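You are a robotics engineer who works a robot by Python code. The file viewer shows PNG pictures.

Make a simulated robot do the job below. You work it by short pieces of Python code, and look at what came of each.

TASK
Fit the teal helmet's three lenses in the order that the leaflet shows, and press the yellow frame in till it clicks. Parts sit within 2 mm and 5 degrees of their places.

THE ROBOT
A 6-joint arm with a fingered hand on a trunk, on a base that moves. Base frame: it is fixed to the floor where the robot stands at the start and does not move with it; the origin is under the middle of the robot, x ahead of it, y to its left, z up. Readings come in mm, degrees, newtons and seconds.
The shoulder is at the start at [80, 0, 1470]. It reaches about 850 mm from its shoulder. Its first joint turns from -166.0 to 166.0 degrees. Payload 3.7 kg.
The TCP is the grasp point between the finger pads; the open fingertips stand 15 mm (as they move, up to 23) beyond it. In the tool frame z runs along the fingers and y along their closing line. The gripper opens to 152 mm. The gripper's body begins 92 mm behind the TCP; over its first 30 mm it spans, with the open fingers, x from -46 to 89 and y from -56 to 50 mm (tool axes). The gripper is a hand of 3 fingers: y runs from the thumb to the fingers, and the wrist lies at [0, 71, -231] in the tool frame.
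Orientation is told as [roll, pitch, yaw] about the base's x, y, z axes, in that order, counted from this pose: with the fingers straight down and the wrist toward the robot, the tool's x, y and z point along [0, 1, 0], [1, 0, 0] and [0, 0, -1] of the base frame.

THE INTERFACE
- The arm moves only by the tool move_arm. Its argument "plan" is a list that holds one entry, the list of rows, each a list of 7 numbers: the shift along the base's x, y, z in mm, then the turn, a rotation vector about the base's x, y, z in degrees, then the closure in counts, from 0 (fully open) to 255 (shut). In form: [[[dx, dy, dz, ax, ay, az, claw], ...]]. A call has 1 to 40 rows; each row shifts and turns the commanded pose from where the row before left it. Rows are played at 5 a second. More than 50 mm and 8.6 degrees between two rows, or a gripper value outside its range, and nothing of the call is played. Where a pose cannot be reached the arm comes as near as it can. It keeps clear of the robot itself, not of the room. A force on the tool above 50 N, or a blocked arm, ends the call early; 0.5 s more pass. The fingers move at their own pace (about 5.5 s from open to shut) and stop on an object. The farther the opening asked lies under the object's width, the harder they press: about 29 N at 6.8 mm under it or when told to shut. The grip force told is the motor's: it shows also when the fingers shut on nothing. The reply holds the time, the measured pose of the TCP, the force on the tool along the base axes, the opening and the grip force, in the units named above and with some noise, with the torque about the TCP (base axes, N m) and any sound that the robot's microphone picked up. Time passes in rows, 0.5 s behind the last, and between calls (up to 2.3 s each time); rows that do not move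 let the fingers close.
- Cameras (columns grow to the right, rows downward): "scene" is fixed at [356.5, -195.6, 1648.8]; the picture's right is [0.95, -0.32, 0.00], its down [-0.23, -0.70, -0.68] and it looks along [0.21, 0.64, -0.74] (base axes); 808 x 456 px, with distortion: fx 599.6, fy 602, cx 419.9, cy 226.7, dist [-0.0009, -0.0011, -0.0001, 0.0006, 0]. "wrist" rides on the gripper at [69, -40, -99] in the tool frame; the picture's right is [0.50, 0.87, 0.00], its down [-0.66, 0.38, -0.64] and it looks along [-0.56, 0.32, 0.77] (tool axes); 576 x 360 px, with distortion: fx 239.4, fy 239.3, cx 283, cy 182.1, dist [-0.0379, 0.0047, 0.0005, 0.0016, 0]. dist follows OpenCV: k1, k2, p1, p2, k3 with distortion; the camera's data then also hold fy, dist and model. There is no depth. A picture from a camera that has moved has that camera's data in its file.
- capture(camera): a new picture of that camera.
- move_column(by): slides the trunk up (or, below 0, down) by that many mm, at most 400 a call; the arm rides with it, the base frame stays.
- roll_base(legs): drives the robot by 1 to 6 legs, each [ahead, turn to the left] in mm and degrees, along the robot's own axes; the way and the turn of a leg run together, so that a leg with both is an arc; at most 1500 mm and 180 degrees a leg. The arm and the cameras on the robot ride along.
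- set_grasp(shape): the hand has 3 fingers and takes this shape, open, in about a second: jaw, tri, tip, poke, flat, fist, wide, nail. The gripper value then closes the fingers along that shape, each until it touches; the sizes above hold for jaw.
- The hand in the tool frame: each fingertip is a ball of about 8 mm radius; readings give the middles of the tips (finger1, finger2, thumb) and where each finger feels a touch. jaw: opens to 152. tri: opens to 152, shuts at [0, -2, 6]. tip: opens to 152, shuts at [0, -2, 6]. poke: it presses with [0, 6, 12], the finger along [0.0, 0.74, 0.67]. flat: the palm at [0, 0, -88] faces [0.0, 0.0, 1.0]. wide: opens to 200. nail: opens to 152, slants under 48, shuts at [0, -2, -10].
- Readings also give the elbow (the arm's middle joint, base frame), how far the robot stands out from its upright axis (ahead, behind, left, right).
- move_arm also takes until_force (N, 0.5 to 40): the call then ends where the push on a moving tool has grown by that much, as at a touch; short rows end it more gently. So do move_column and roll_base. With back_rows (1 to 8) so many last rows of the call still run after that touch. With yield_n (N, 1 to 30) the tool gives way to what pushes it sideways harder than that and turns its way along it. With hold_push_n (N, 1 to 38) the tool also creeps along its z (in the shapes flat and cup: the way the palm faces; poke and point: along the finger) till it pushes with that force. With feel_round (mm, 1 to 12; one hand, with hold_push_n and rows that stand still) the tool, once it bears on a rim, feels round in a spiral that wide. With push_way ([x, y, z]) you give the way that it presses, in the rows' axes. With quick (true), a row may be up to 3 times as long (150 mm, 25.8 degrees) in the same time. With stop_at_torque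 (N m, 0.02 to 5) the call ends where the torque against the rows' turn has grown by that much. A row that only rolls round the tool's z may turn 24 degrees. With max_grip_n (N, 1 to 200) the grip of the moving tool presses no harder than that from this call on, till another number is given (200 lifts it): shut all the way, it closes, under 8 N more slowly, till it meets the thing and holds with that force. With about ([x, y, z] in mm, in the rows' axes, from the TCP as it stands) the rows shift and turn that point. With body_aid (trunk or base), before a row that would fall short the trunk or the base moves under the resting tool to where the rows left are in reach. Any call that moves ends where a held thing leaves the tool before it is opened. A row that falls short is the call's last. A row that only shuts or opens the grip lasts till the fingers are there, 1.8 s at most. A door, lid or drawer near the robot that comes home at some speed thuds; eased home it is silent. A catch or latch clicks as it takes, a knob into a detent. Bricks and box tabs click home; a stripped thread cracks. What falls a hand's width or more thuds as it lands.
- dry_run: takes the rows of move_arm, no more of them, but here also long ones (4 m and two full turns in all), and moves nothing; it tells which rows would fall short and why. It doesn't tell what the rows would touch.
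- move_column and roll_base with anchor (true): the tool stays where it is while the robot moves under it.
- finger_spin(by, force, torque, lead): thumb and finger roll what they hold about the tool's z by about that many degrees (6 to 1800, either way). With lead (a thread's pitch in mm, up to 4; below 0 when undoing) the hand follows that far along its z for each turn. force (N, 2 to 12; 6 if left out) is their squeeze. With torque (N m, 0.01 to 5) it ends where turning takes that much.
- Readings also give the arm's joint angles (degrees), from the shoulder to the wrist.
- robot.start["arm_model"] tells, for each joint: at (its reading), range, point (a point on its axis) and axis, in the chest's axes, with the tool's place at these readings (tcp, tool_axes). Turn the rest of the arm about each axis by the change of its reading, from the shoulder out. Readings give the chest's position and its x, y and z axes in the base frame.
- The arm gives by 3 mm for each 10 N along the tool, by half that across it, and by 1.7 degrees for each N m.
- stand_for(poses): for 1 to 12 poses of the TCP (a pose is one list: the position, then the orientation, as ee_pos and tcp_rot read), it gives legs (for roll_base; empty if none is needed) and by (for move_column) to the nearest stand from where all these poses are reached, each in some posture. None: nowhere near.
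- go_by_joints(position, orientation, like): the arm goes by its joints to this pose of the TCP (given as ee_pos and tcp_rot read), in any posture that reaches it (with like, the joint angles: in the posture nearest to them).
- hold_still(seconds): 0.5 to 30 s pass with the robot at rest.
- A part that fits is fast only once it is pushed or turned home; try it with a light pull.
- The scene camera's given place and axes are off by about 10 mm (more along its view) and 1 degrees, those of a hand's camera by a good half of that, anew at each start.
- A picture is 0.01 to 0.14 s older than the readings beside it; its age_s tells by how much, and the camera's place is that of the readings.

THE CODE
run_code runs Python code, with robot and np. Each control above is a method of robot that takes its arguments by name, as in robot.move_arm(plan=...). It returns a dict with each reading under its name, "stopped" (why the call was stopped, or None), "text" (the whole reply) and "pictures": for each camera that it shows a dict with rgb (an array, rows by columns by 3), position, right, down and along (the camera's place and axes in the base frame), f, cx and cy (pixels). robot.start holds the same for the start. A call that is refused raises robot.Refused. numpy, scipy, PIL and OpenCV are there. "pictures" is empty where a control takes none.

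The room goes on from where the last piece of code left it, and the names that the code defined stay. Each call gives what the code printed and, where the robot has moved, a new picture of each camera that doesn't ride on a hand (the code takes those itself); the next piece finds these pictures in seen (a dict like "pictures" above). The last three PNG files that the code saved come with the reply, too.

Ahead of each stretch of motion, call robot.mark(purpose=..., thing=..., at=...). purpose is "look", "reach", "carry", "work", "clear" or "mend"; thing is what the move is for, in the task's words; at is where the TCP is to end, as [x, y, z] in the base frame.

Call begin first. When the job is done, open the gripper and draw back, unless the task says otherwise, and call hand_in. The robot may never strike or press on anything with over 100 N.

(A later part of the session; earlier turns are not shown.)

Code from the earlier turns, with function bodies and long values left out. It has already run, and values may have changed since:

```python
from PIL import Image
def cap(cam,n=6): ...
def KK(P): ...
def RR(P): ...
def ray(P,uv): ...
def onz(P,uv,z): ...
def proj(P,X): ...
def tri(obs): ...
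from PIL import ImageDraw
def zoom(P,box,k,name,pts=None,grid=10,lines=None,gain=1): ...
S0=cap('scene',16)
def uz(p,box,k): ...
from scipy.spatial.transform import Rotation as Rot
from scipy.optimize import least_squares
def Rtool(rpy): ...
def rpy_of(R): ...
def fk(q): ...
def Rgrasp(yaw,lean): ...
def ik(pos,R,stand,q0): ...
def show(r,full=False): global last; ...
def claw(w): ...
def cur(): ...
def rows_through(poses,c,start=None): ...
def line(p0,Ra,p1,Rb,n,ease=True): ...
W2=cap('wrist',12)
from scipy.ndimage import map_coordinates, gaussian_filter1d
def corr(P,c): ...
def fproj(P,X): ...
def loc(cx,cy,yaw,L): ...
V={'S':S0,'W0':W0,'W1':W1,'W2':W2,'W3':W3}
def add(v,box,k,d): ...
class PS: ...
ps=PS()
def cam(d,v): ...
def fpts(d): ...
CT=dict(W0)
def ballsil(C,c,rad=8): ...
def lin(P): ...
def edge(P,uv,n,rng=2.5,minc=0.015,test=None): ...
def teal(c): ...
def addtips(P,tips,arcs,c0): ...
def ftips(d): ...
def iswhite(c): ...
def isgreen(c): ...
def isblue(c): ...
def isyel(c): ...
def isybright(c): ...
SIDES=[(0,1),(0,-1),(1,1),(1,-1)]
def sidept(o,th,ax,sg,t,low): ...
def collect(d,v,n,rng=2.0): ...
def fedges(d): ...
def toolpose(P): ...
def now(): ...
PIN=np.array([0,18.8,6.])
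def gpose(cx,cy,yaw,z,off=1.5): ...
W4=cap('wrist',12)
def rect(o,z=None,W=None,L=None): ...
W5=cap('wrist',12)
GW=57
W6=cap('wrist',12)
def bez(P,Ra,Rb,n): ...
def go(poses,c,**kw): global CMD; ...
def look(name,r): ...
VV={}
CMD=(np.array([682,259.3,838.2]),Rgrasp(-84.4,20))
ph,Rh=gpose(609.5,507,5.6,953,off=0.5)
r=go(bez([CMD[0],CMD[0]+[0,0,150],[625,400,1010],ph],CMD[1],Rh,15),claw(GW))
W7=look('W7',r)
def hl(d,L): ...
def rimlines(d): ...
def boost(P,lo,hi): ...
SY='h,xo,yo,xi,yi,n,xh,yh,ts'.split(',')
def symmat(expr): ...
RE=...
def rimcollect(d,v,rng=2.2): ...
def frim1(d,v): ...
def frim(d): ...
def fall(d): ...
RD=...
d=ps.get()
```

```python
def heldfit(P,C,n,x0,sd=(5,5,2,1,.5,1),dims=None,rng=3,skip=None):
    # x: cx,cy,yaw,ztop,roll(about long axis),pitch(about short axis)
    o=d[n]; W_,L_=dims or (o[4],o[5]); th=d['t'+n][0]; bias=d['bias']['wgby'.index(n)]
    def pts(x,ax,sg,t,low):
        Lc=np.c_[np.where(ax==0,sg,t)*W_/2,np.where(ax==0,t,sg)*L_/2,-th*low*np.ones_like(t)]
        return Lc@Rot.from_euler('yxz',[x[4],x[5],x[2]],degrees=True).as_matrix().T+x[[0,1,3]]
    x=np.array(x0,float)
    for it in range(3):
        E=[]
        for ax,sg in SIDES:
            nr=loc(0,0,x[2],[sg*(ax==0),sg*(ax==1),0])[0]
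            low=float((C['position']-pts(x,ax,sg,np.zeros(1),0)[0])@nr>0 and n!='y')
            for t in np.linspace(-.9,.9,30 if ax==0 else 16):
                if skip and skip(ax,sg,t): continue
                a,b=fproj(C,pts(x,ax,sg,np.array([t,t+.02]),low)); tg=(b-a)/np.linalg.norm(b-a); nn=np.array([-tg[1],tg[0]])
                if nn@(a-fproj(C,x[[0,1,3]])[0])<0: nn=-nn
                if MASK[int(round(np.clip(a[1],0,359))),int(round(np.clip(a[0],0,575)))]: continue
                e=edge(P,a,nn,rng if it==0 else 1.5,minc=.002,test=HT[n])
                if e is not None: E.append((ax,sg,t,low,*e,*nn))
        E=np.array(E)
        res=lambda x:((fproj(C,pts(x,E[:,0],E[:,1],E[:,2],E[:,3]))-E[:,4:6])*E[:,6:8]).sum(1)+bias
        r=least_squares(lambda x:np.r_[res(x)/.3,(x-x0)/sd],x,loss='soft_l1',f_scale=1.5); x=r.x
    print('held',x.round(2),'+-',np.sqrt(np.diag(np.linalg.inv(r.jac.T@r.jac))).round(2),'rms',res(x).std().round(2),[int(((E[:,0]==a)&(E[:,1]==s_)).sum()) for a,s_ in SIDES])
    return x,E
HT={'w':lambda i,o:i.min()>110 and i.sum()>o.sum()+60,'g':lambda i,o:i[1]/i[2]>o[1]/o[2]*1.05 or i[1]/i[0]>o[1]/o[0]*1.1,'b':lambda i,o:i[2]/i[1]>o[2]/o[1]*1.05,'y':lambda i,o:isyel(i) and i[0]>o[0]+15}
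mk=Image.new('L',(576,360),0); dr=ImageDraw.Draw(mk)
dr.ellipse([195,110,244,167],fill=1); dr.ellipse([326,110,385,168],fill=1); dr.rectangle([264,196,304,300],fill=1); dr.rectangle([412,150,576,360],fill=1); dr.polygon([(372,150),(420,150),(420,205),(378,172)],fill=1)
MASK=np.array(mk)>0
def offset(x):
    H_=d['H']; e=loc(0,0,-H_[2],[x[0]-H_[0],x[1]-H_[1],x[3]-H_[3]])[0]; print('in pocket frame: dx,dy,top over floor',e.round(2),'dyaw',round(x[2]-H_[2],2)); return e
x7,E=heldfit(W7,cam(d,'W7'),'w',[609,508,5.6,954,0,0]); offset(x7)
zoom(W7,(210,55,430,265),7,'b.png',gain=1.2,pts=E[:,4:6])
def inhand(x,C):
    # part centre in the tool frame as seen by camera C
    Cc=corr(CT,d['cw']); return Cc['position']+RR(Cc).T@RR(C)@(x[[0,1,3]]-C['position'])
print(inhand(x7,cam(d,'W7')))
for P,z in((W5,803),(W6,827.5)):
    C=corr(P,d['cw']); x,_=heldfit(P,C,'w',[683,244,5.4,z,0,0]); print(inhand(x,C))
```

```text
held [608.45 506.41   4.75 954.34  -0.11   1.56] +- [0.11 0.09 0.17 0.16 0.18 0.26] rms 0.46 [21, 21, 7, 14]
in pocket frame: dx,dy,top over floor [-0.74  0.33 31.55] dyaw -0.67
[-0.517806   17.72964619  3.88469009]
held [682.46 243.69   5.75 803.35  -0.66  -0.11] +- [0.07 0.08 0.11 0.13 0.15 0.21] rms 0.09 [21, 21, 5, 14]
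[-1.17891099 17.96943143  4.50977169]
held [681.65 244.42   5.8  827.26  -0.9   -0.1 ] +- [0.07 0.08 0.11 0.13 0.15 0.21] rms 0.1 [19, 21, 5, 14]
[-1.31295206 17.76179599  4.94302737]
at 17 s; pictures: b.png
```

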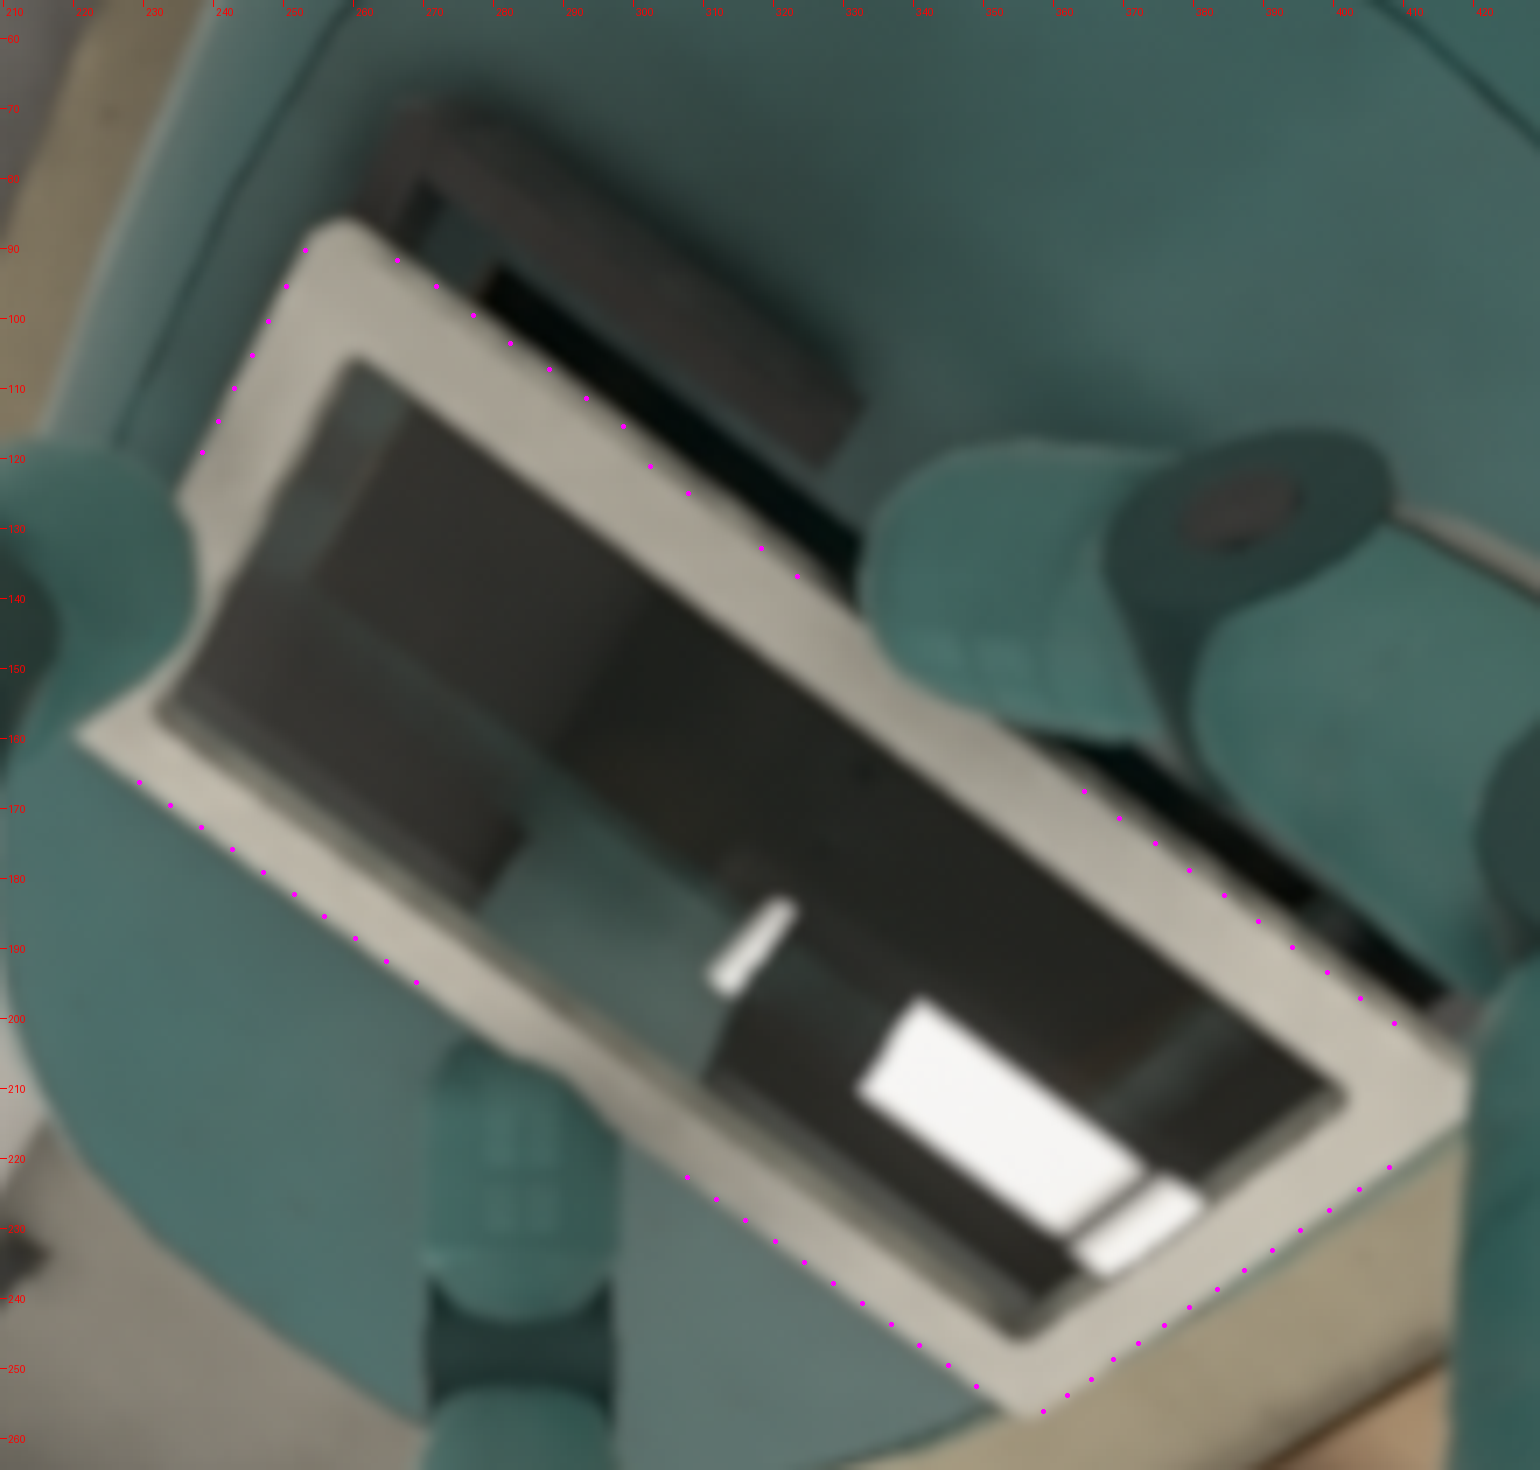

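```python
def partR(x): return Rot.from_euler('yxz',[x[4],x[5],x[2]],degrees=True).as_matrix()
def segfit(P,C,segs,x0,sd=(5,5,2,1,.4,1),rng=3,fix=False,minc=.002):
    # segs: (a,b,n,outward normal(2d local),test)
    x0=np.array(x0,float); x=x0.copy()
    W_=lambda x,L:np.reshape(L,(-1,3))@partR(x).T+x[[0,1,3]]
    for it in range(1 if fix else 3):
        E=[]
        for j,(a,b,n,out,test) in enumerate(segs):
            a=np.array(a,float);b=np.array(b,float)
            for t in np.linspace(0,1,n):
                L=a+(b-a)*t; u,u2,u3=fproj(C,W_(x,[L,L+(b-a)*.01,L+[*out,0]])); tg=(u2-u)/np.linalg.norm(u2-u); nn=np.array([-tg[1],tg[0]])
                if nn@(u3-u)<0: nn=-nn
                if MASK[int(np.clip(u[1],0,359)),int(np.clip(u[0],0,575))]: continue
                e=edge(P,u,nn,rng if it==0 else 1.5,minc=minc,test=test)
                if e is not None: E.append((*L,j,*e,*nn))
        E=np.array(E); res=lambda x:((fproj(C,W_(x,E[:,:3]))-E[:,4:6])*E[:,6:8]).sum(1)+.1
        if not fix:
            r=least_squares(lambda x:np.r_[res(x)/.3,(x-x0)/sd],x,loss='soft_l1',f_scale=1.5); x=r.x
    rr=res(x); print('fit',x.round(2),'rms',rr.std().round(2),[(int((E[:,3]==j).sum()),round(float(rr[E[:,3]==j].mean()),2)) for j in range(len(segs)) if (E[:,3]==j).any()])
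    return x,E
def wsegs(xi):
    a,b=d['w'][4]/2,d['w'][5]/2; t=HT['w']
    return [((-a,-50,0),(-a,50,0),30,(-1,0),t),((xi,-44,0),(xi,44,0),30,(-1,0),t),((-22,b,0),(22,b,0),16,(0,1),t),((-22,-b,0),(22,-b,0),16,(0,-1),t)]
M0=MASK; MASK=M0&False
for xi in(19.6,19.9,20.2): segfit(W4,cam(d,'W4'),wsegs(xi),[*d['w'][:4],0,0],fix=True)
MASK=M0
```

```text
fit [684.  243.1   5.3 803.    0.    0. ] rms 0.11 [(30, 0.06), (30, 0.12), (16, 0.05), (16, 0.03)]
fit [684.  243.1   5.3 803.    0.    0. ] rms 0.25 [(30, 0.06), (30, -0.43), (16, 0.05), (16, 0.03)]
fit [684.  243.1   5.3 803.    0.    0. ] rms 0.49 [(30, 0.06), (30, -0.97), (16, 0.05), (16, 0.03)]
at 17 s; pictures: none, as the robot has not moved
```

```python
for P,z in((W5,803),(W6,827.5)):
    C=corr(P,d['cw']); x,_=segfit(P,C,wsegs(19.65),[683,244,5.4,z,0,0]); print(inhand(x,C))
x7,E=segfit(W7,cam(d,'W7'),wsegs(19.65),[608,506.5,5.6,953.5,0,0]); e7=offset(x7); print(inhand(x7,cam(d,'W7')))
```

```text
fit [682.81 243.73   5.68 803.52  -0.05   0.07] rms 0.05 [(20, 0.0), (28, -0.0), (5, -0.01), (14, -0.0)]
[-0.82962068 17.90991972  4.35180431]
fit [681.99 244.45   5.77 827.43  -0.33   0.06] rms 0.05 [(20, 0.01), (27, -0.01), (5, -0.01), (15, -0.0)]
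[-0.97269622 17.70142108  4.78290113]
fit [608.12 506.59   5.69 953.82   0.06   0.65] rms 0.06 [(20, -0.0), (27, 0.0), (6, 0.0), (14, 0.0)]
in pocket frame: dx,dy,top over floor [-1.06  0.54 31.03] dyaw 0.27
[-0.82729505 17.70890577  4.4494119 ]
at 17 s; pictures: none, as the robot has not moved
```

```python
def corrected(e,dyaw,dz,dpitch=0):
    p,R=CMD; yaw=d['H'][2]; ax=loc(0,0,yaw,[1,0,0])[0]
    Q=Rot.from_euler('z',-dyaw,degrees=True).as_matrix()@Rot.from_rotvec(-np.radians(dpitch)*ax).as_matrix()
    c=p+R@PIN+loc(0,0,yaw,[-e[0],-e[1],dz])[0]; return c-Q@R@PIN,Q@R
p1,R1=corrected(e7,.27,-11,.4)
r=go(line(*CMD,p1,R1,4),claw(GW))
W8=look('W8',r)
zoom(boost(W8,0,130),(210,55,430,265),7,'a.png',gain=1.2,lines=[fproj(corr(W8,d['cw']+d['W7']),L) for L in rimlines(d)])
zoom(boost(W8,0,160),(210,55,430,265),7,'b.png',gain=1.4)
```

```text
clock: 18.4
ee_pos: [608.5, 524.5, 953.1]
tcp_rot: [-0.3, 19.8, -84.9]
force: [-0.1, 0.0, -0.8]
torque: [-0.01, 0.01, 0.02]
width: 57.3
finger_force: 0.1
shape: jaw
fingertips: [[31.8, 17.6, 6.5], [-32.2, 19.4, 5.4], [0.8, -36.4, 6.2]]
touch: [[24.5, 18.2, 5.8], [-26.4, 18.2, 6.3], -]
joint angles: [-44.8, 52.3, 0.0, 67.8, 43.1, -77.0, 137.2]
joints allow a turn about the tool's z of: [30.0, -60.0]
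chest position: [164.7, 0.6, 1225.1]
W8 cam tcp [609.  523.2 953.9] [ -0.26  19.78 -84.91] cmd [609.1 522.7 954. ]
at 18 s; pictures: scene, a.png, b.png
```

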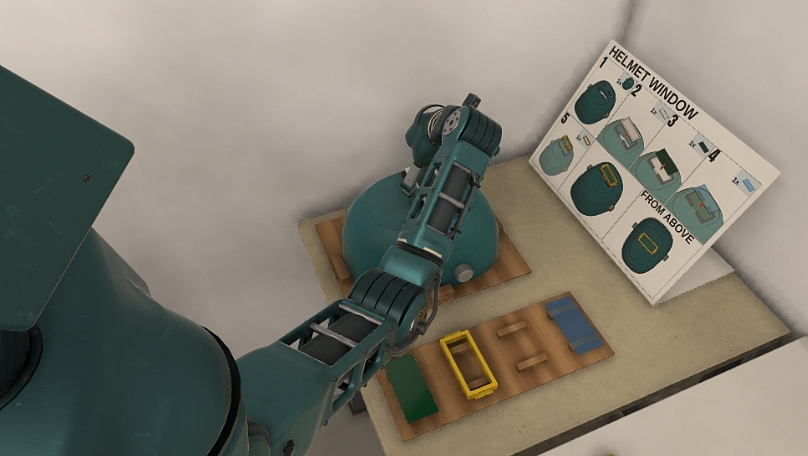

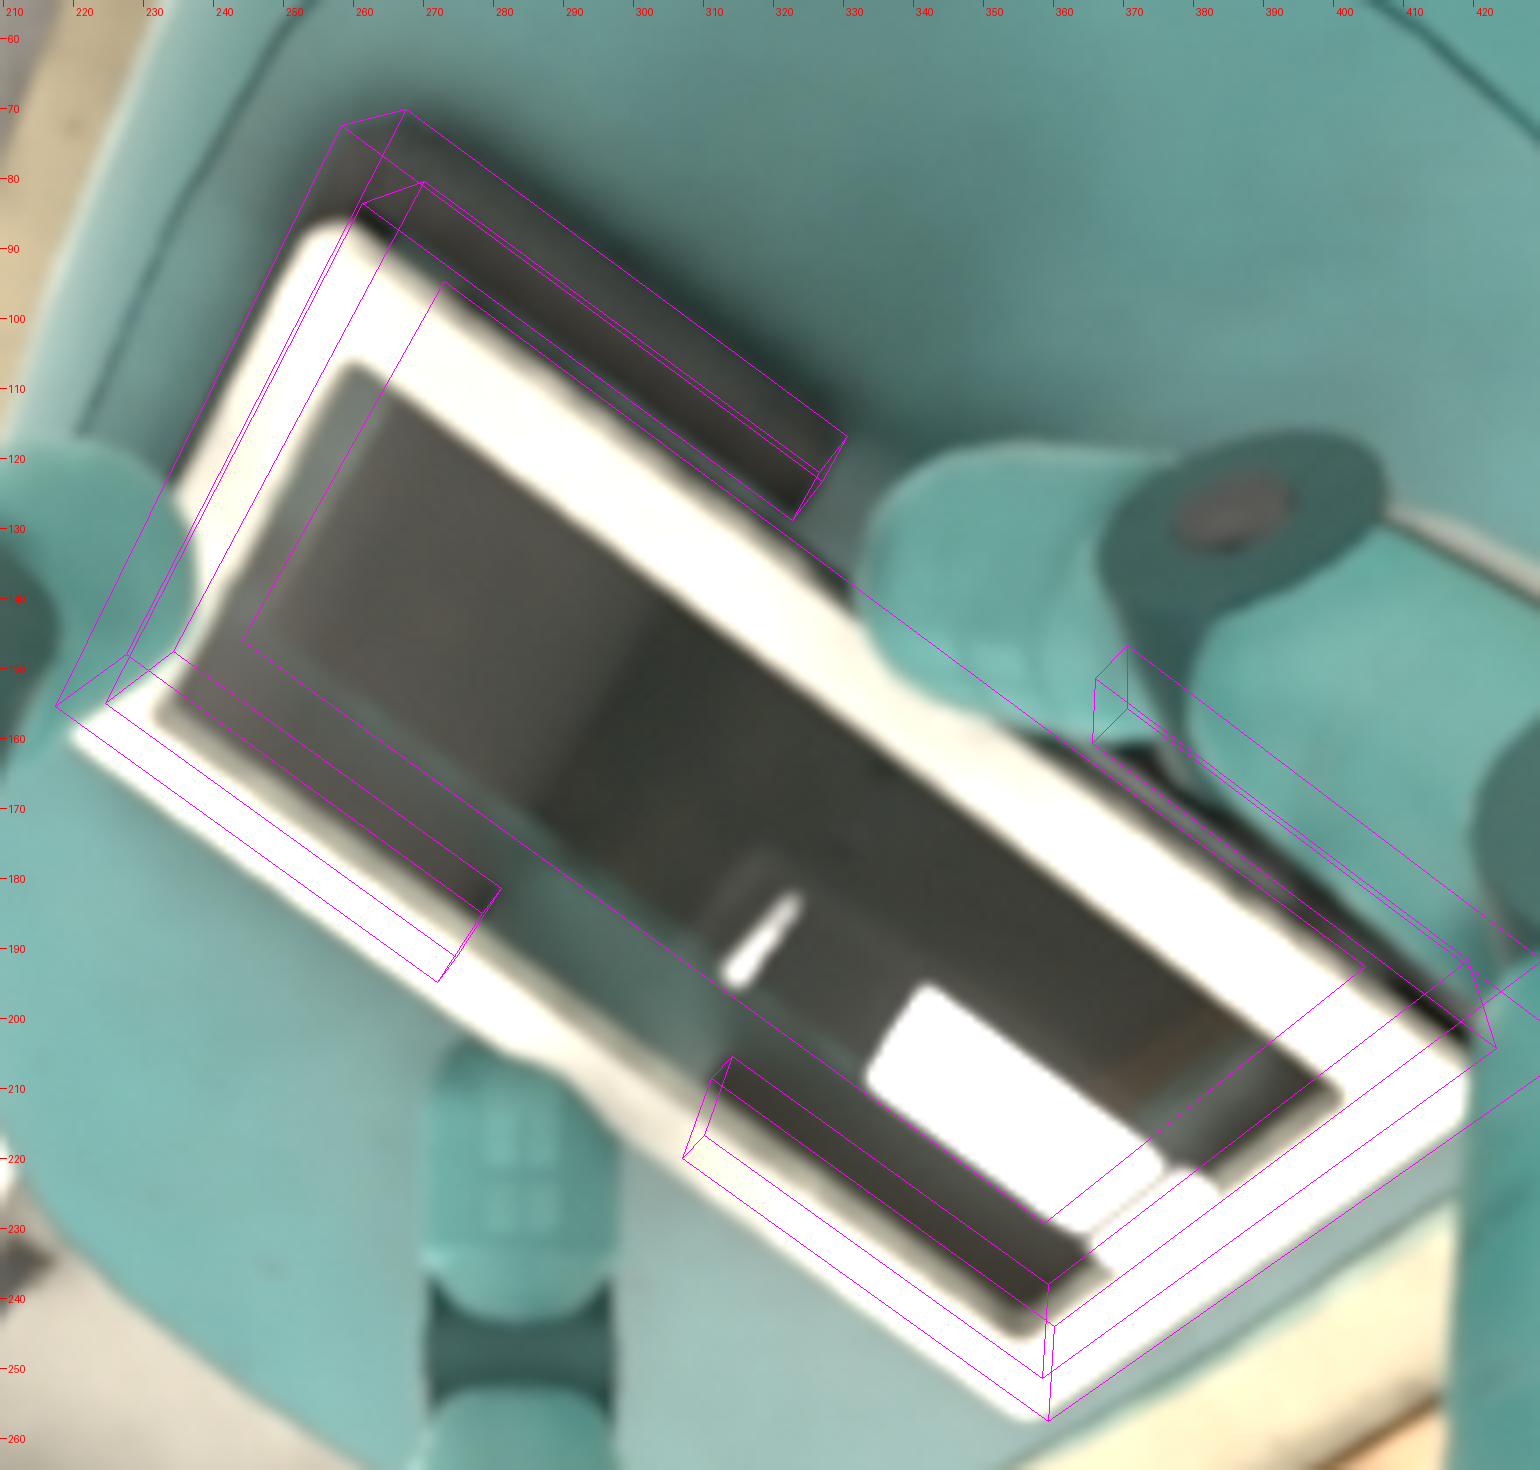

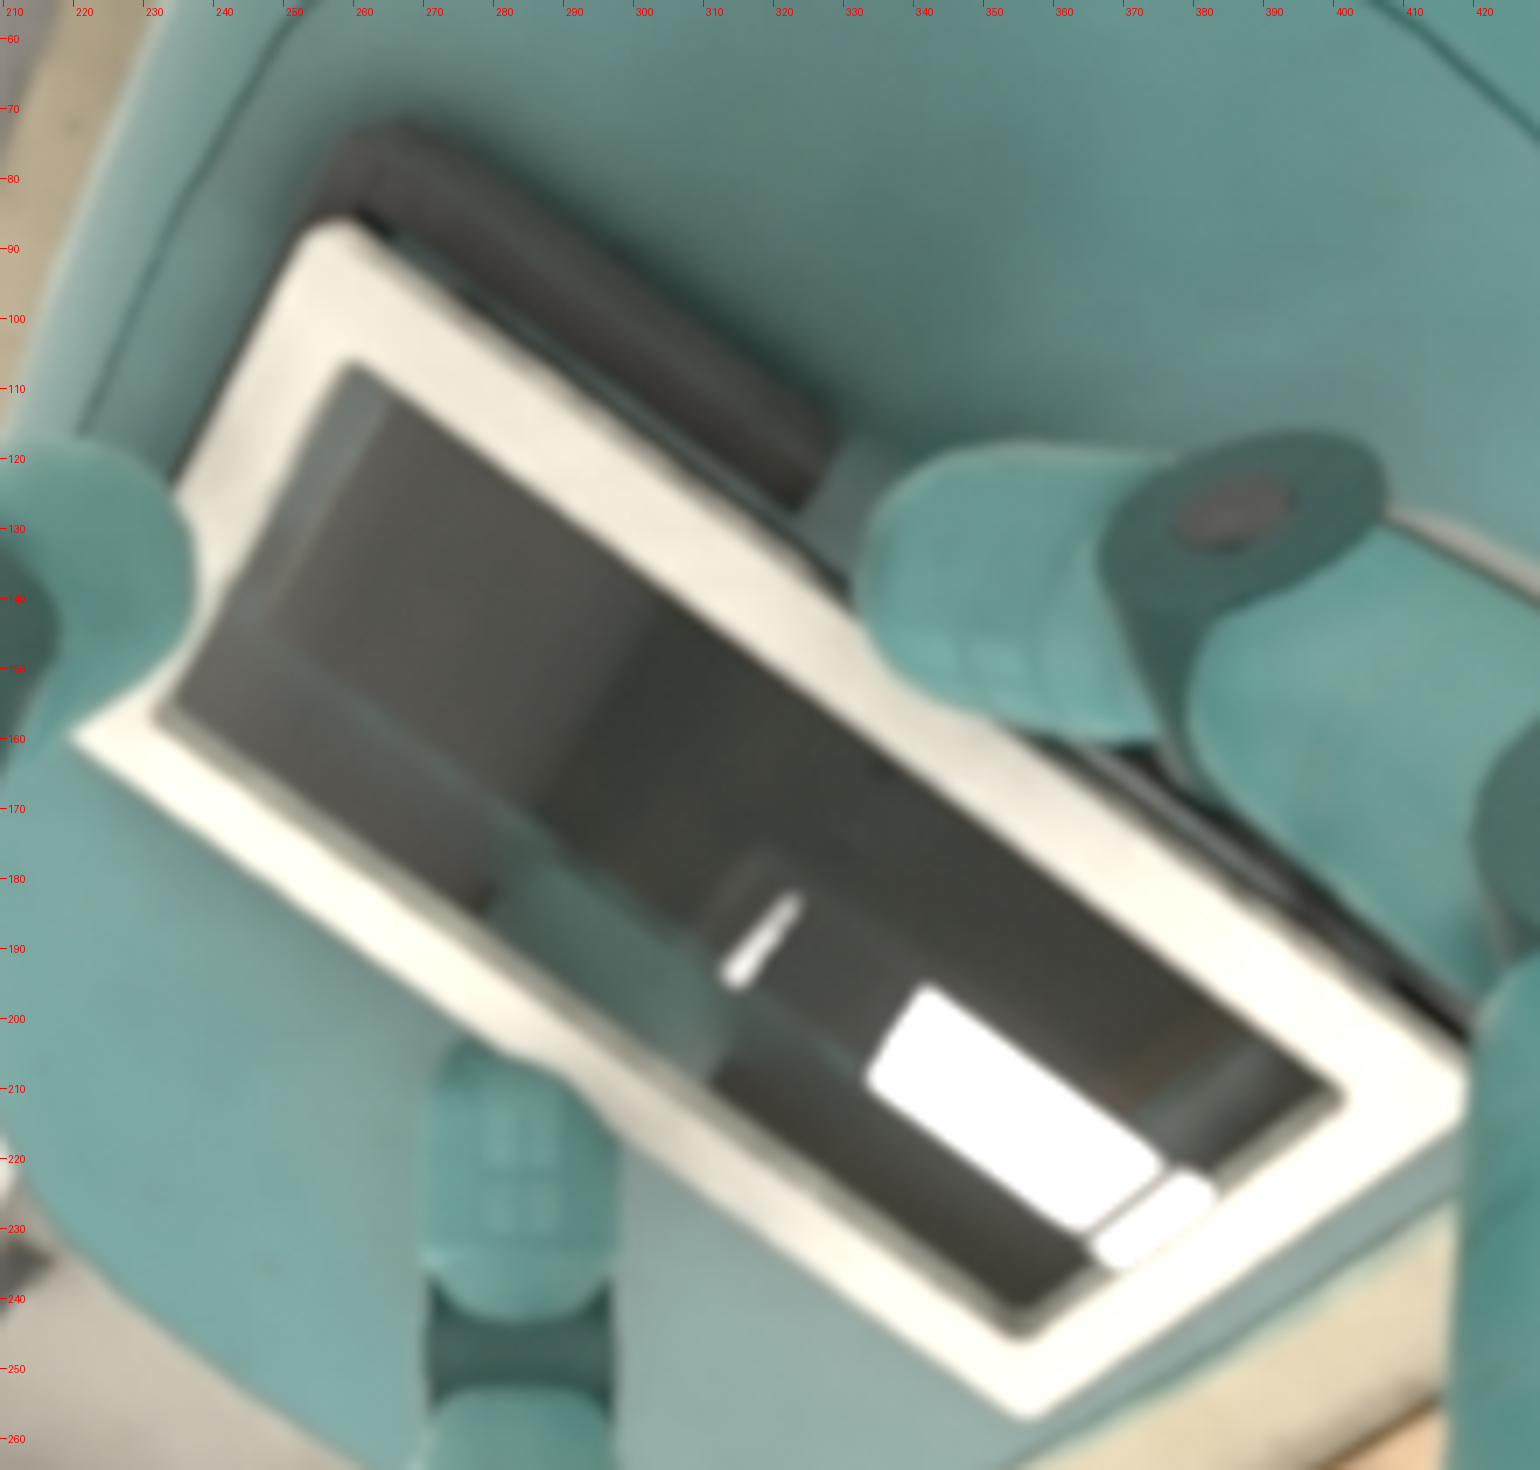

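```python
def ridge(P,uv,n,rng=3):
    I=np.log(P['f32'].sum(2)+10); t=np.arange(-rng-5,rng+5.01,.1); q=uv+t[:,None]*n; tg=np.array([-n[1],n[0]])
    if q[:,0].min()<0 or q[:,1].min()<0 or q[:,0].max()>575 or q[:,1].max()>359: return None
    pr=np.mean([map_coordinates(I,[(q+s*tg)[:,1],(q+s*tg)[:,0]],order=1) for s in(-2,-1,0,1,2)],0)
    g=gaussian_filter1d(pr,9,order=2,mode='nearest',truncate=6)*100; g[np.abs(t)>rng]=-9; i=g.argmax()
    if abs(t[i])>rng-.15 or g[i]<.012 or pr[i]>min(pr[i-25],pr[i+25])-.02: return None
    return q[i]
def dens(poly,step=6):
    out=[]
    for a,b in zip(poly[:-1],poly[1:]):
        n=max(1,int(np.linalg.norm(b-a)/step)); tg=(b-a)/np.linalg.norm(b-a)
        out+=[(a+(b-a)*(i+.5)/n,np.array([-tg[1],tg[0]])) for i in range(n)]
    return out
Z=lambda L:[uz(p,(130,40),4) for p in L]
C7=cam(d,'W7'); zf=d['H'][3]; OUT=[]
for kind,L in [('r',[(392,298),(455,175),(513,70),(573,0),(650,-70)]),('r',[(930,-60),(1030,0),(1125,72),(1268,203),(1325,295),(1349,385),(1345,420)]),('e',[(318,540),(320,610),(345,690),(395,760),(470,820),(545,868)]),('e',[(700,908),(760,908)])]:
    for u,n in dens(Z(L)):
        e=ridge(W7,u,n,4) if kind=='r' else edge(W7,u,n,4,minc=.003)
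        if e is not None:
            X=onz(C7,[e,e+[n[1],-n[0]]],zf); OUT.append((kind,X[0],(X[1]-X[0])/np.linalg.norm(X[1]-X[0])))
print(len(OUT))
def register(P,c0=None,extra=True):
    c0=d['W7'] if c0 is None else c0; c=c0.copy(); sd=np.array([1,1,1,.12,.12,.12])
    F=list(OUT)
    for it in range(3):
        C=corr(P,d['cw']+c); E=[]
        for kind,X,tg3 in F:
            u,u2=fproj(C,[X,X+tg3]); tg=(u2-u)/np.linalg.norm(u2-u); n=np.array([-tg[1],tg[0]])
            if not(0<u[0]<575 and 0<u[1]<359) or MASK[int(u[1]),int(u[0])]: continue
            rg=5 if it==0 else 2
            e=ridge(P,u,n,rg) if kind=='r' else edge(P,u,n,rg,minc=.003)
            if e is not None: E.append((*X,*e,*n))
        E=np.array(E); res=lambda c:((fproj(corr(P,d['cw']+c),E[:,:3])-E[:,3:5])*E[:,5:7]).sum(1)
        r=least_squares(lambda c:np.r_[res(c)/.25,(c-c0)/sd],c,loss='soft_l1',f_scale=1.5); c=r.x
    print('reg',(c-d['W7']).round(2),len(E),'rms',res(c).std().round(2)); return corr(P,d['cw']+c),E
C8,E=register(W8)
x8,_=segfit(W8,C8,wsegs(19.65),[609,506.5,5.4,943,0,0]); e8=offset(x8); print(inhand(x8,C8))
zoom(W8,(130,0,500,300),4,'a.png',gain=1.4,pts=E[:,3:5],grid=20)
```

```text
57
reg [-0.28 -0.11 -0.06  0.05  0.02 -0.03] 54 rms 0.14
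fit [608.44 507.25   5.32 943.4   -0.01   0.22] rms 0.04 [(20, -0.01), (28, 0.0), (6, 0.0), (15, 0.0)]
in pocket frame: dx,dy,top over floor [-0.67  1.17 20.61] dyaw -0.1
[-0.99283347 17.59207201  4.4445747 ]
at 18 s; pictures: a.png
```

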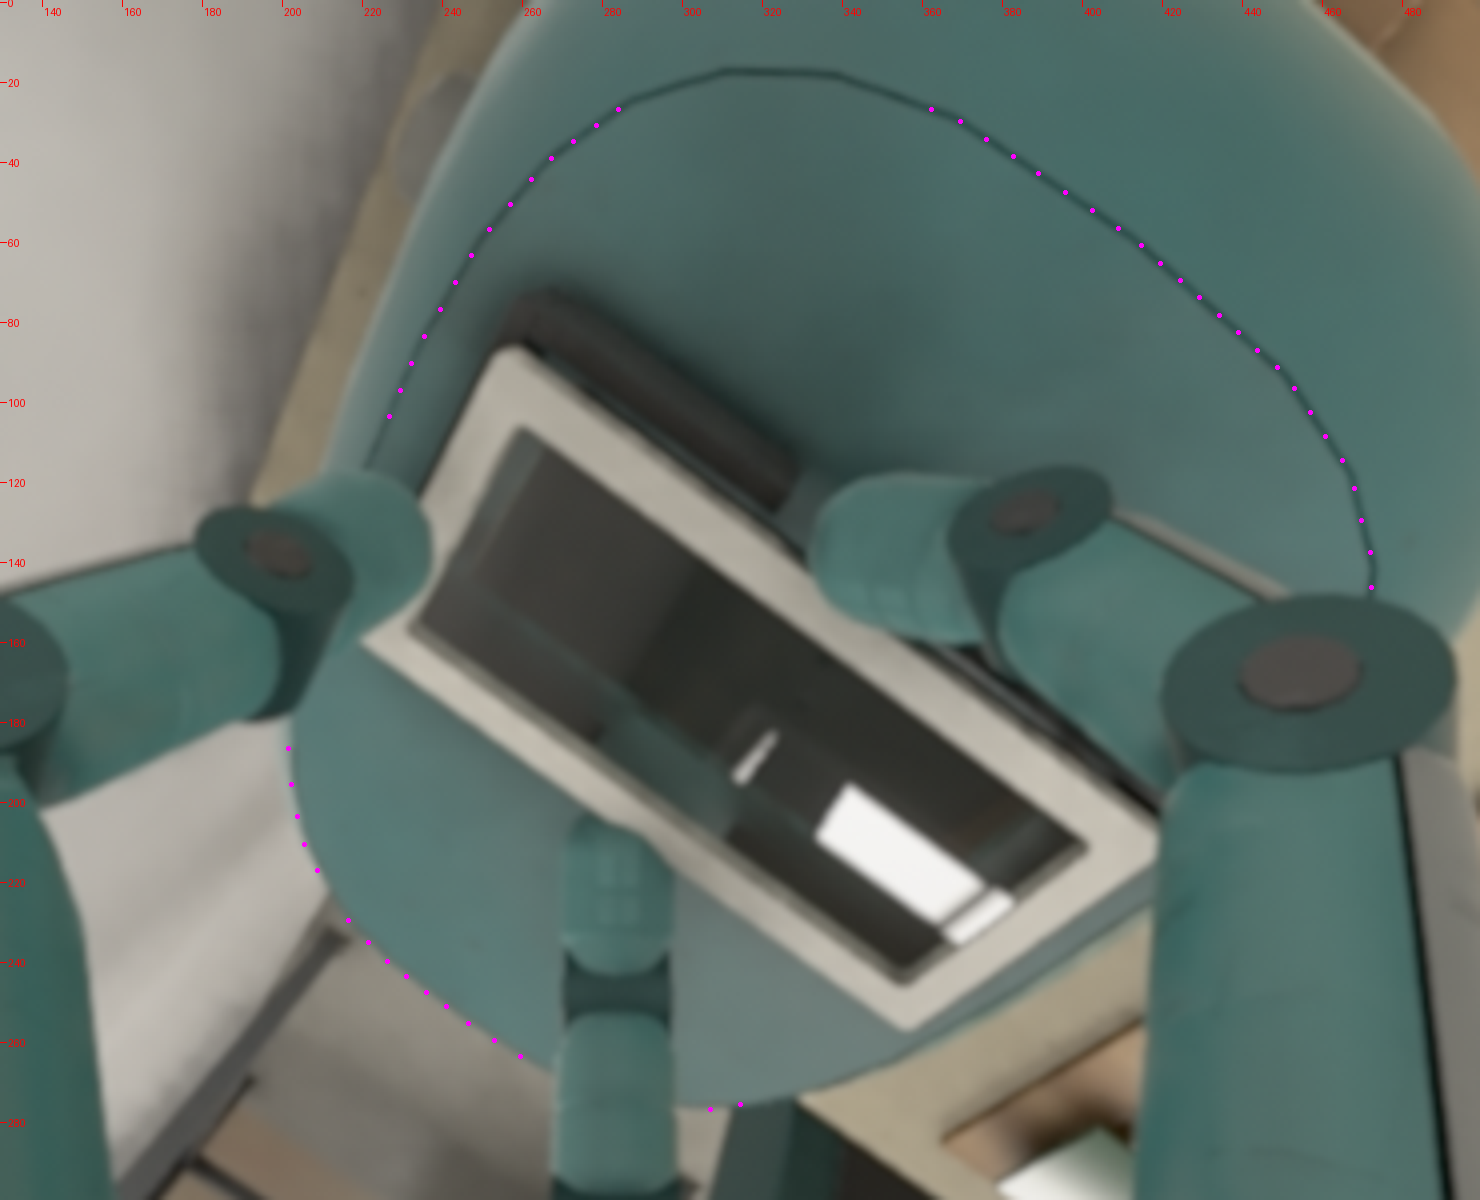

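```python
p1,R1=corrected(e8,0,-1.5)
r=go(line(*CMD,p1,R1,2),claw(GW))
W9=look('W9',r); C9,E=register(W9)
x9,_=segfit(W9,C9,wsegs(19.65),[609,506.5,5.4,942,0,0]); e9=offset(x9); print(inhand(x9,C9))
```

```text
clock: 19.0
ee_pos: [608.3, 522.3, 951.5]
tcp_rot: [-0.3, 19.8, -84.9]
force: [0.2, -0.1, 0.5]
torque: [-0.04, -0.01, -0.03]
width: 57.3
finger_force: 0.1
shape: jaw
fingertips: [[31.8, 17.6, 6.5], [-32.2, 18.4, 5.8], [0.8, -36.4, 6.2]]
touch: [[26.5, 17.5, 6.0], [-24.7, 18.3, 5.8], -]
joint angles: [-44.7, 52.2, 0.0, 67.8, 43.2, -77.0, 137.0]
joints allow a turn about the tool's z of: [30.0, -60.0]
chest position: [164.7, 0.5, 1225.1]
W9 cam tcp [608.7 523.7 952.6] [ -0.3   19.76 -84.91] cmd [609.9 521.6 952.5]
reg [ 1.35  0.3  -0.48  0.05 -0.03 -0.05] 55 rms 0.26
fit [609.23 506.22   5.18 942.28   0.03   0.18] rms 0.04 [(20, -0.0), (27, 0.0), (6, 0.0), (15, 0.0)]
in pocket frame: dx,dy,top over floor [ 0.01  0.07 19.49] dyaw -0.24
[-0.82875161 17.58100439  4.36697128]
at 19 s; pictures: scene
```

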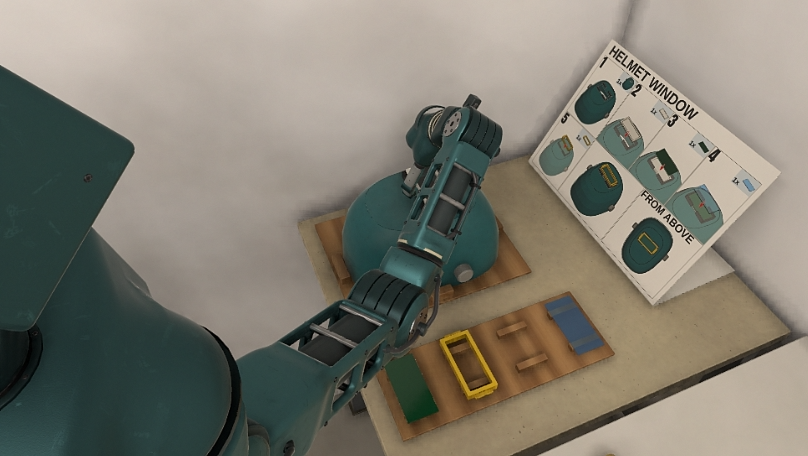

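```python
p1,R1=corrected(e9,-.15,-9.5)
r=go(line(*CMD,p1,R1,6,ease=False),claw(GW),until_force=3)
W10=look('W10',r); C10,E=register(W10)
x10,_=segfit(W10,C10,wsegs(19.65),[609,506.5,5.4,933,0,0],sd=(5,5,2,1,1,4),rng=5); e10=offset(x10); print(inhand(x10,C10))
zoom(boost(W10,0,160),(200,55,440,275),6,'b.png',gain=1.4)
```

```text
clock: 21.0
ee_pos: [608.8, 522.8, 944.4]
tcp_rot: [-0.1, 19.9, -84.9]
force: [0.9, 0.5, 1.7]
torque: [0.0, -0.02, 0.03]
width: 57.2
finger_force: 0.1
shape: jaw
fingertips: [[31.8, 17.6, 6.5], [-32.2, 18.4, 5.8], [0.8, -36.4, 6.2]]
touch: [[26.5, 18.8, 7.4], [-25.7, 20.4, 6.8], -]
joint angles: [-44.7, 51.4, 0.0, 67.5, 43.3, -76.1, 136.2]
joints allow a turn about the tool's z of: [30.0, -50.0]
chest position: [164.5, 0.4, 1225.0]
stopped in row 6: the force on the tool changed by as much as was asked; the commanded pose now lies on the row's line, as far along as the tool got
STOPPED stopped in row 6: the force on the tool changed by as much as was asked; the commanded pose now lies on the row's line, as far along as the tool got
W10 cam tcp [609.1 523.2 944.7] [ -0.06  19.87 -84.81] cmd [609.1 523.2 944.7]
reg [ 0.53  0.83  0.14  0.    0.06 -0.02] 53 rms 0.23
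fit [608.52 506.24   5.07 934.3   -0.2    0.51] rms 0.05 [(20, 0.0), (27, -0.0), (5, -0.01), (15, -0.01)]
in pocket frame: dx,dy,top over floor [-0.69  0.15 11.51] dyaw -0.35
[-0.78954932 17.5962224   4.38164254]
at 21 s; pictures: scene, b.png
```

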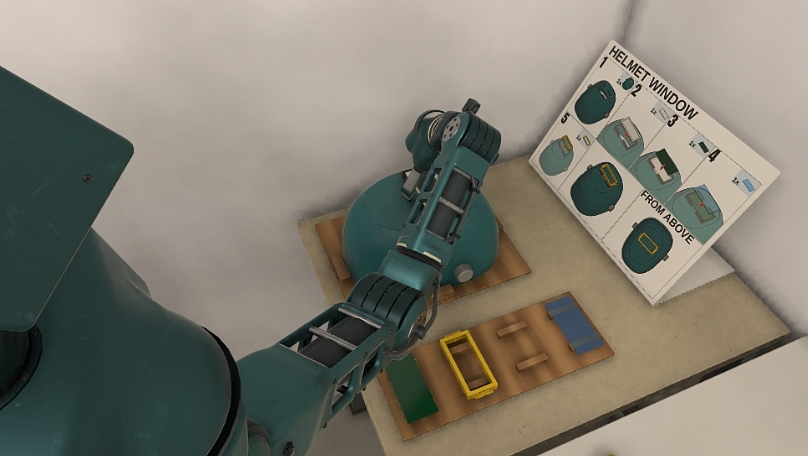

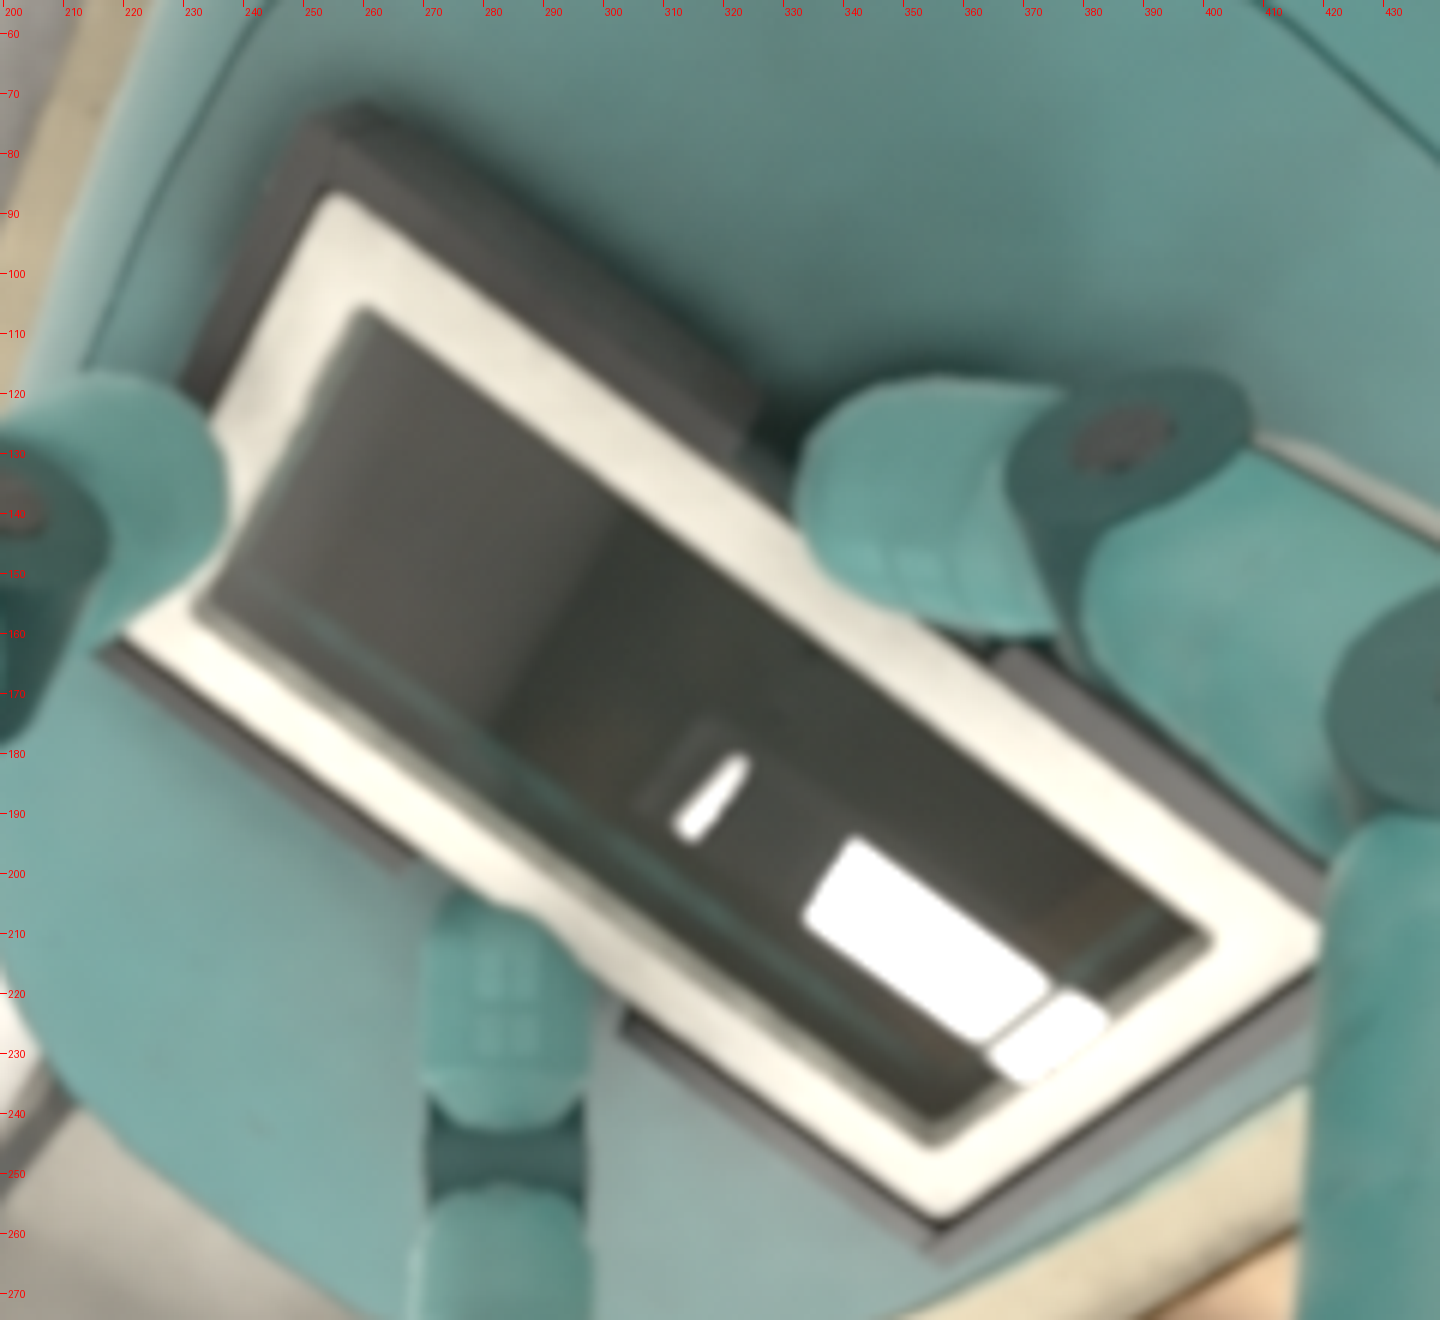

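```python
robot.mark(purpose='clear',thing='white-rimmed lens',at=(CMD[0]+[0,0,30]).tolist())
r=go([CMD,CMD],claw(67))
W11=look('W11',r); C11,E=register(W11)
def wsegs2():
    t=HT['w']; return [((19.65,-44,0),(19.65,44,0),30,(-1,0),t),((-25.3,-50,0),(-25.3,50,0),30,(-1,0),t),((-22,53.85,0),(18,53.85,0),16,(0,1),t),((-22,-53.85,0),(18,-53.85,0),16,(0,-1),t)]
zoom(boost(W11,0,160),(200,55,440,275),6,'b.png',gain=1.4)
HT['w']=lambda i,o:i.min()>70 and i.sum()>o.sum()+40
x11,_=segfit(W11,C11,wsegs2(),[609,506.2,5.4,927.5,0,0],sd=(5,5,2,3,2,2),rng=4); e=offset(x11)
```

```text
clock: 22.3
ee_pos: [607.5, 523.1, 945.3]
tcp_rot: [0.0, 19.9, -84.9]
force: [-0.3, 0.0, 2.1]
mean force: [-0.33, -0.01, 1.04]
torque: [0.01, -0.05, 0.0]
width: 67.1
finger_force: 0.0
shape: jaw
fingertips: [[36.0, 20.3, 6.0], [-36.7, 21.0, 5.8], [0.2, -42.3, 5.8]]
touch: [[34.1, 24.4, 14.8], -, -]
joint angles: [-44.7, 51.5, 0.0, 67.5, 43.3, -76.2, 136.3]
joints allow a turn about the tool's z of: [30.0, -50.0]
chest position: [164.3, 0.3, 1225.1]
W11 cam tcp [609.3 523.8 944.4] [ -0.09  19.87 -84.87] cmd [609.1 523.2 944.7]
reg [ 0.35  1.68 -0.46  0.03  0.03  0.01] 53 rms 0.24
fit [608.87 505.81   5.6  925.41  -5.94  -0.61] rms 0.29 [(23, -0.02), (16, 0.07), (8, -0.06), (7, -0.07)]
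in pocket frame: dx,dy,top over floor [-0.39 -0.3   2.62] dyaw 0.19
at 22 s; pictures: scene, b.png
```

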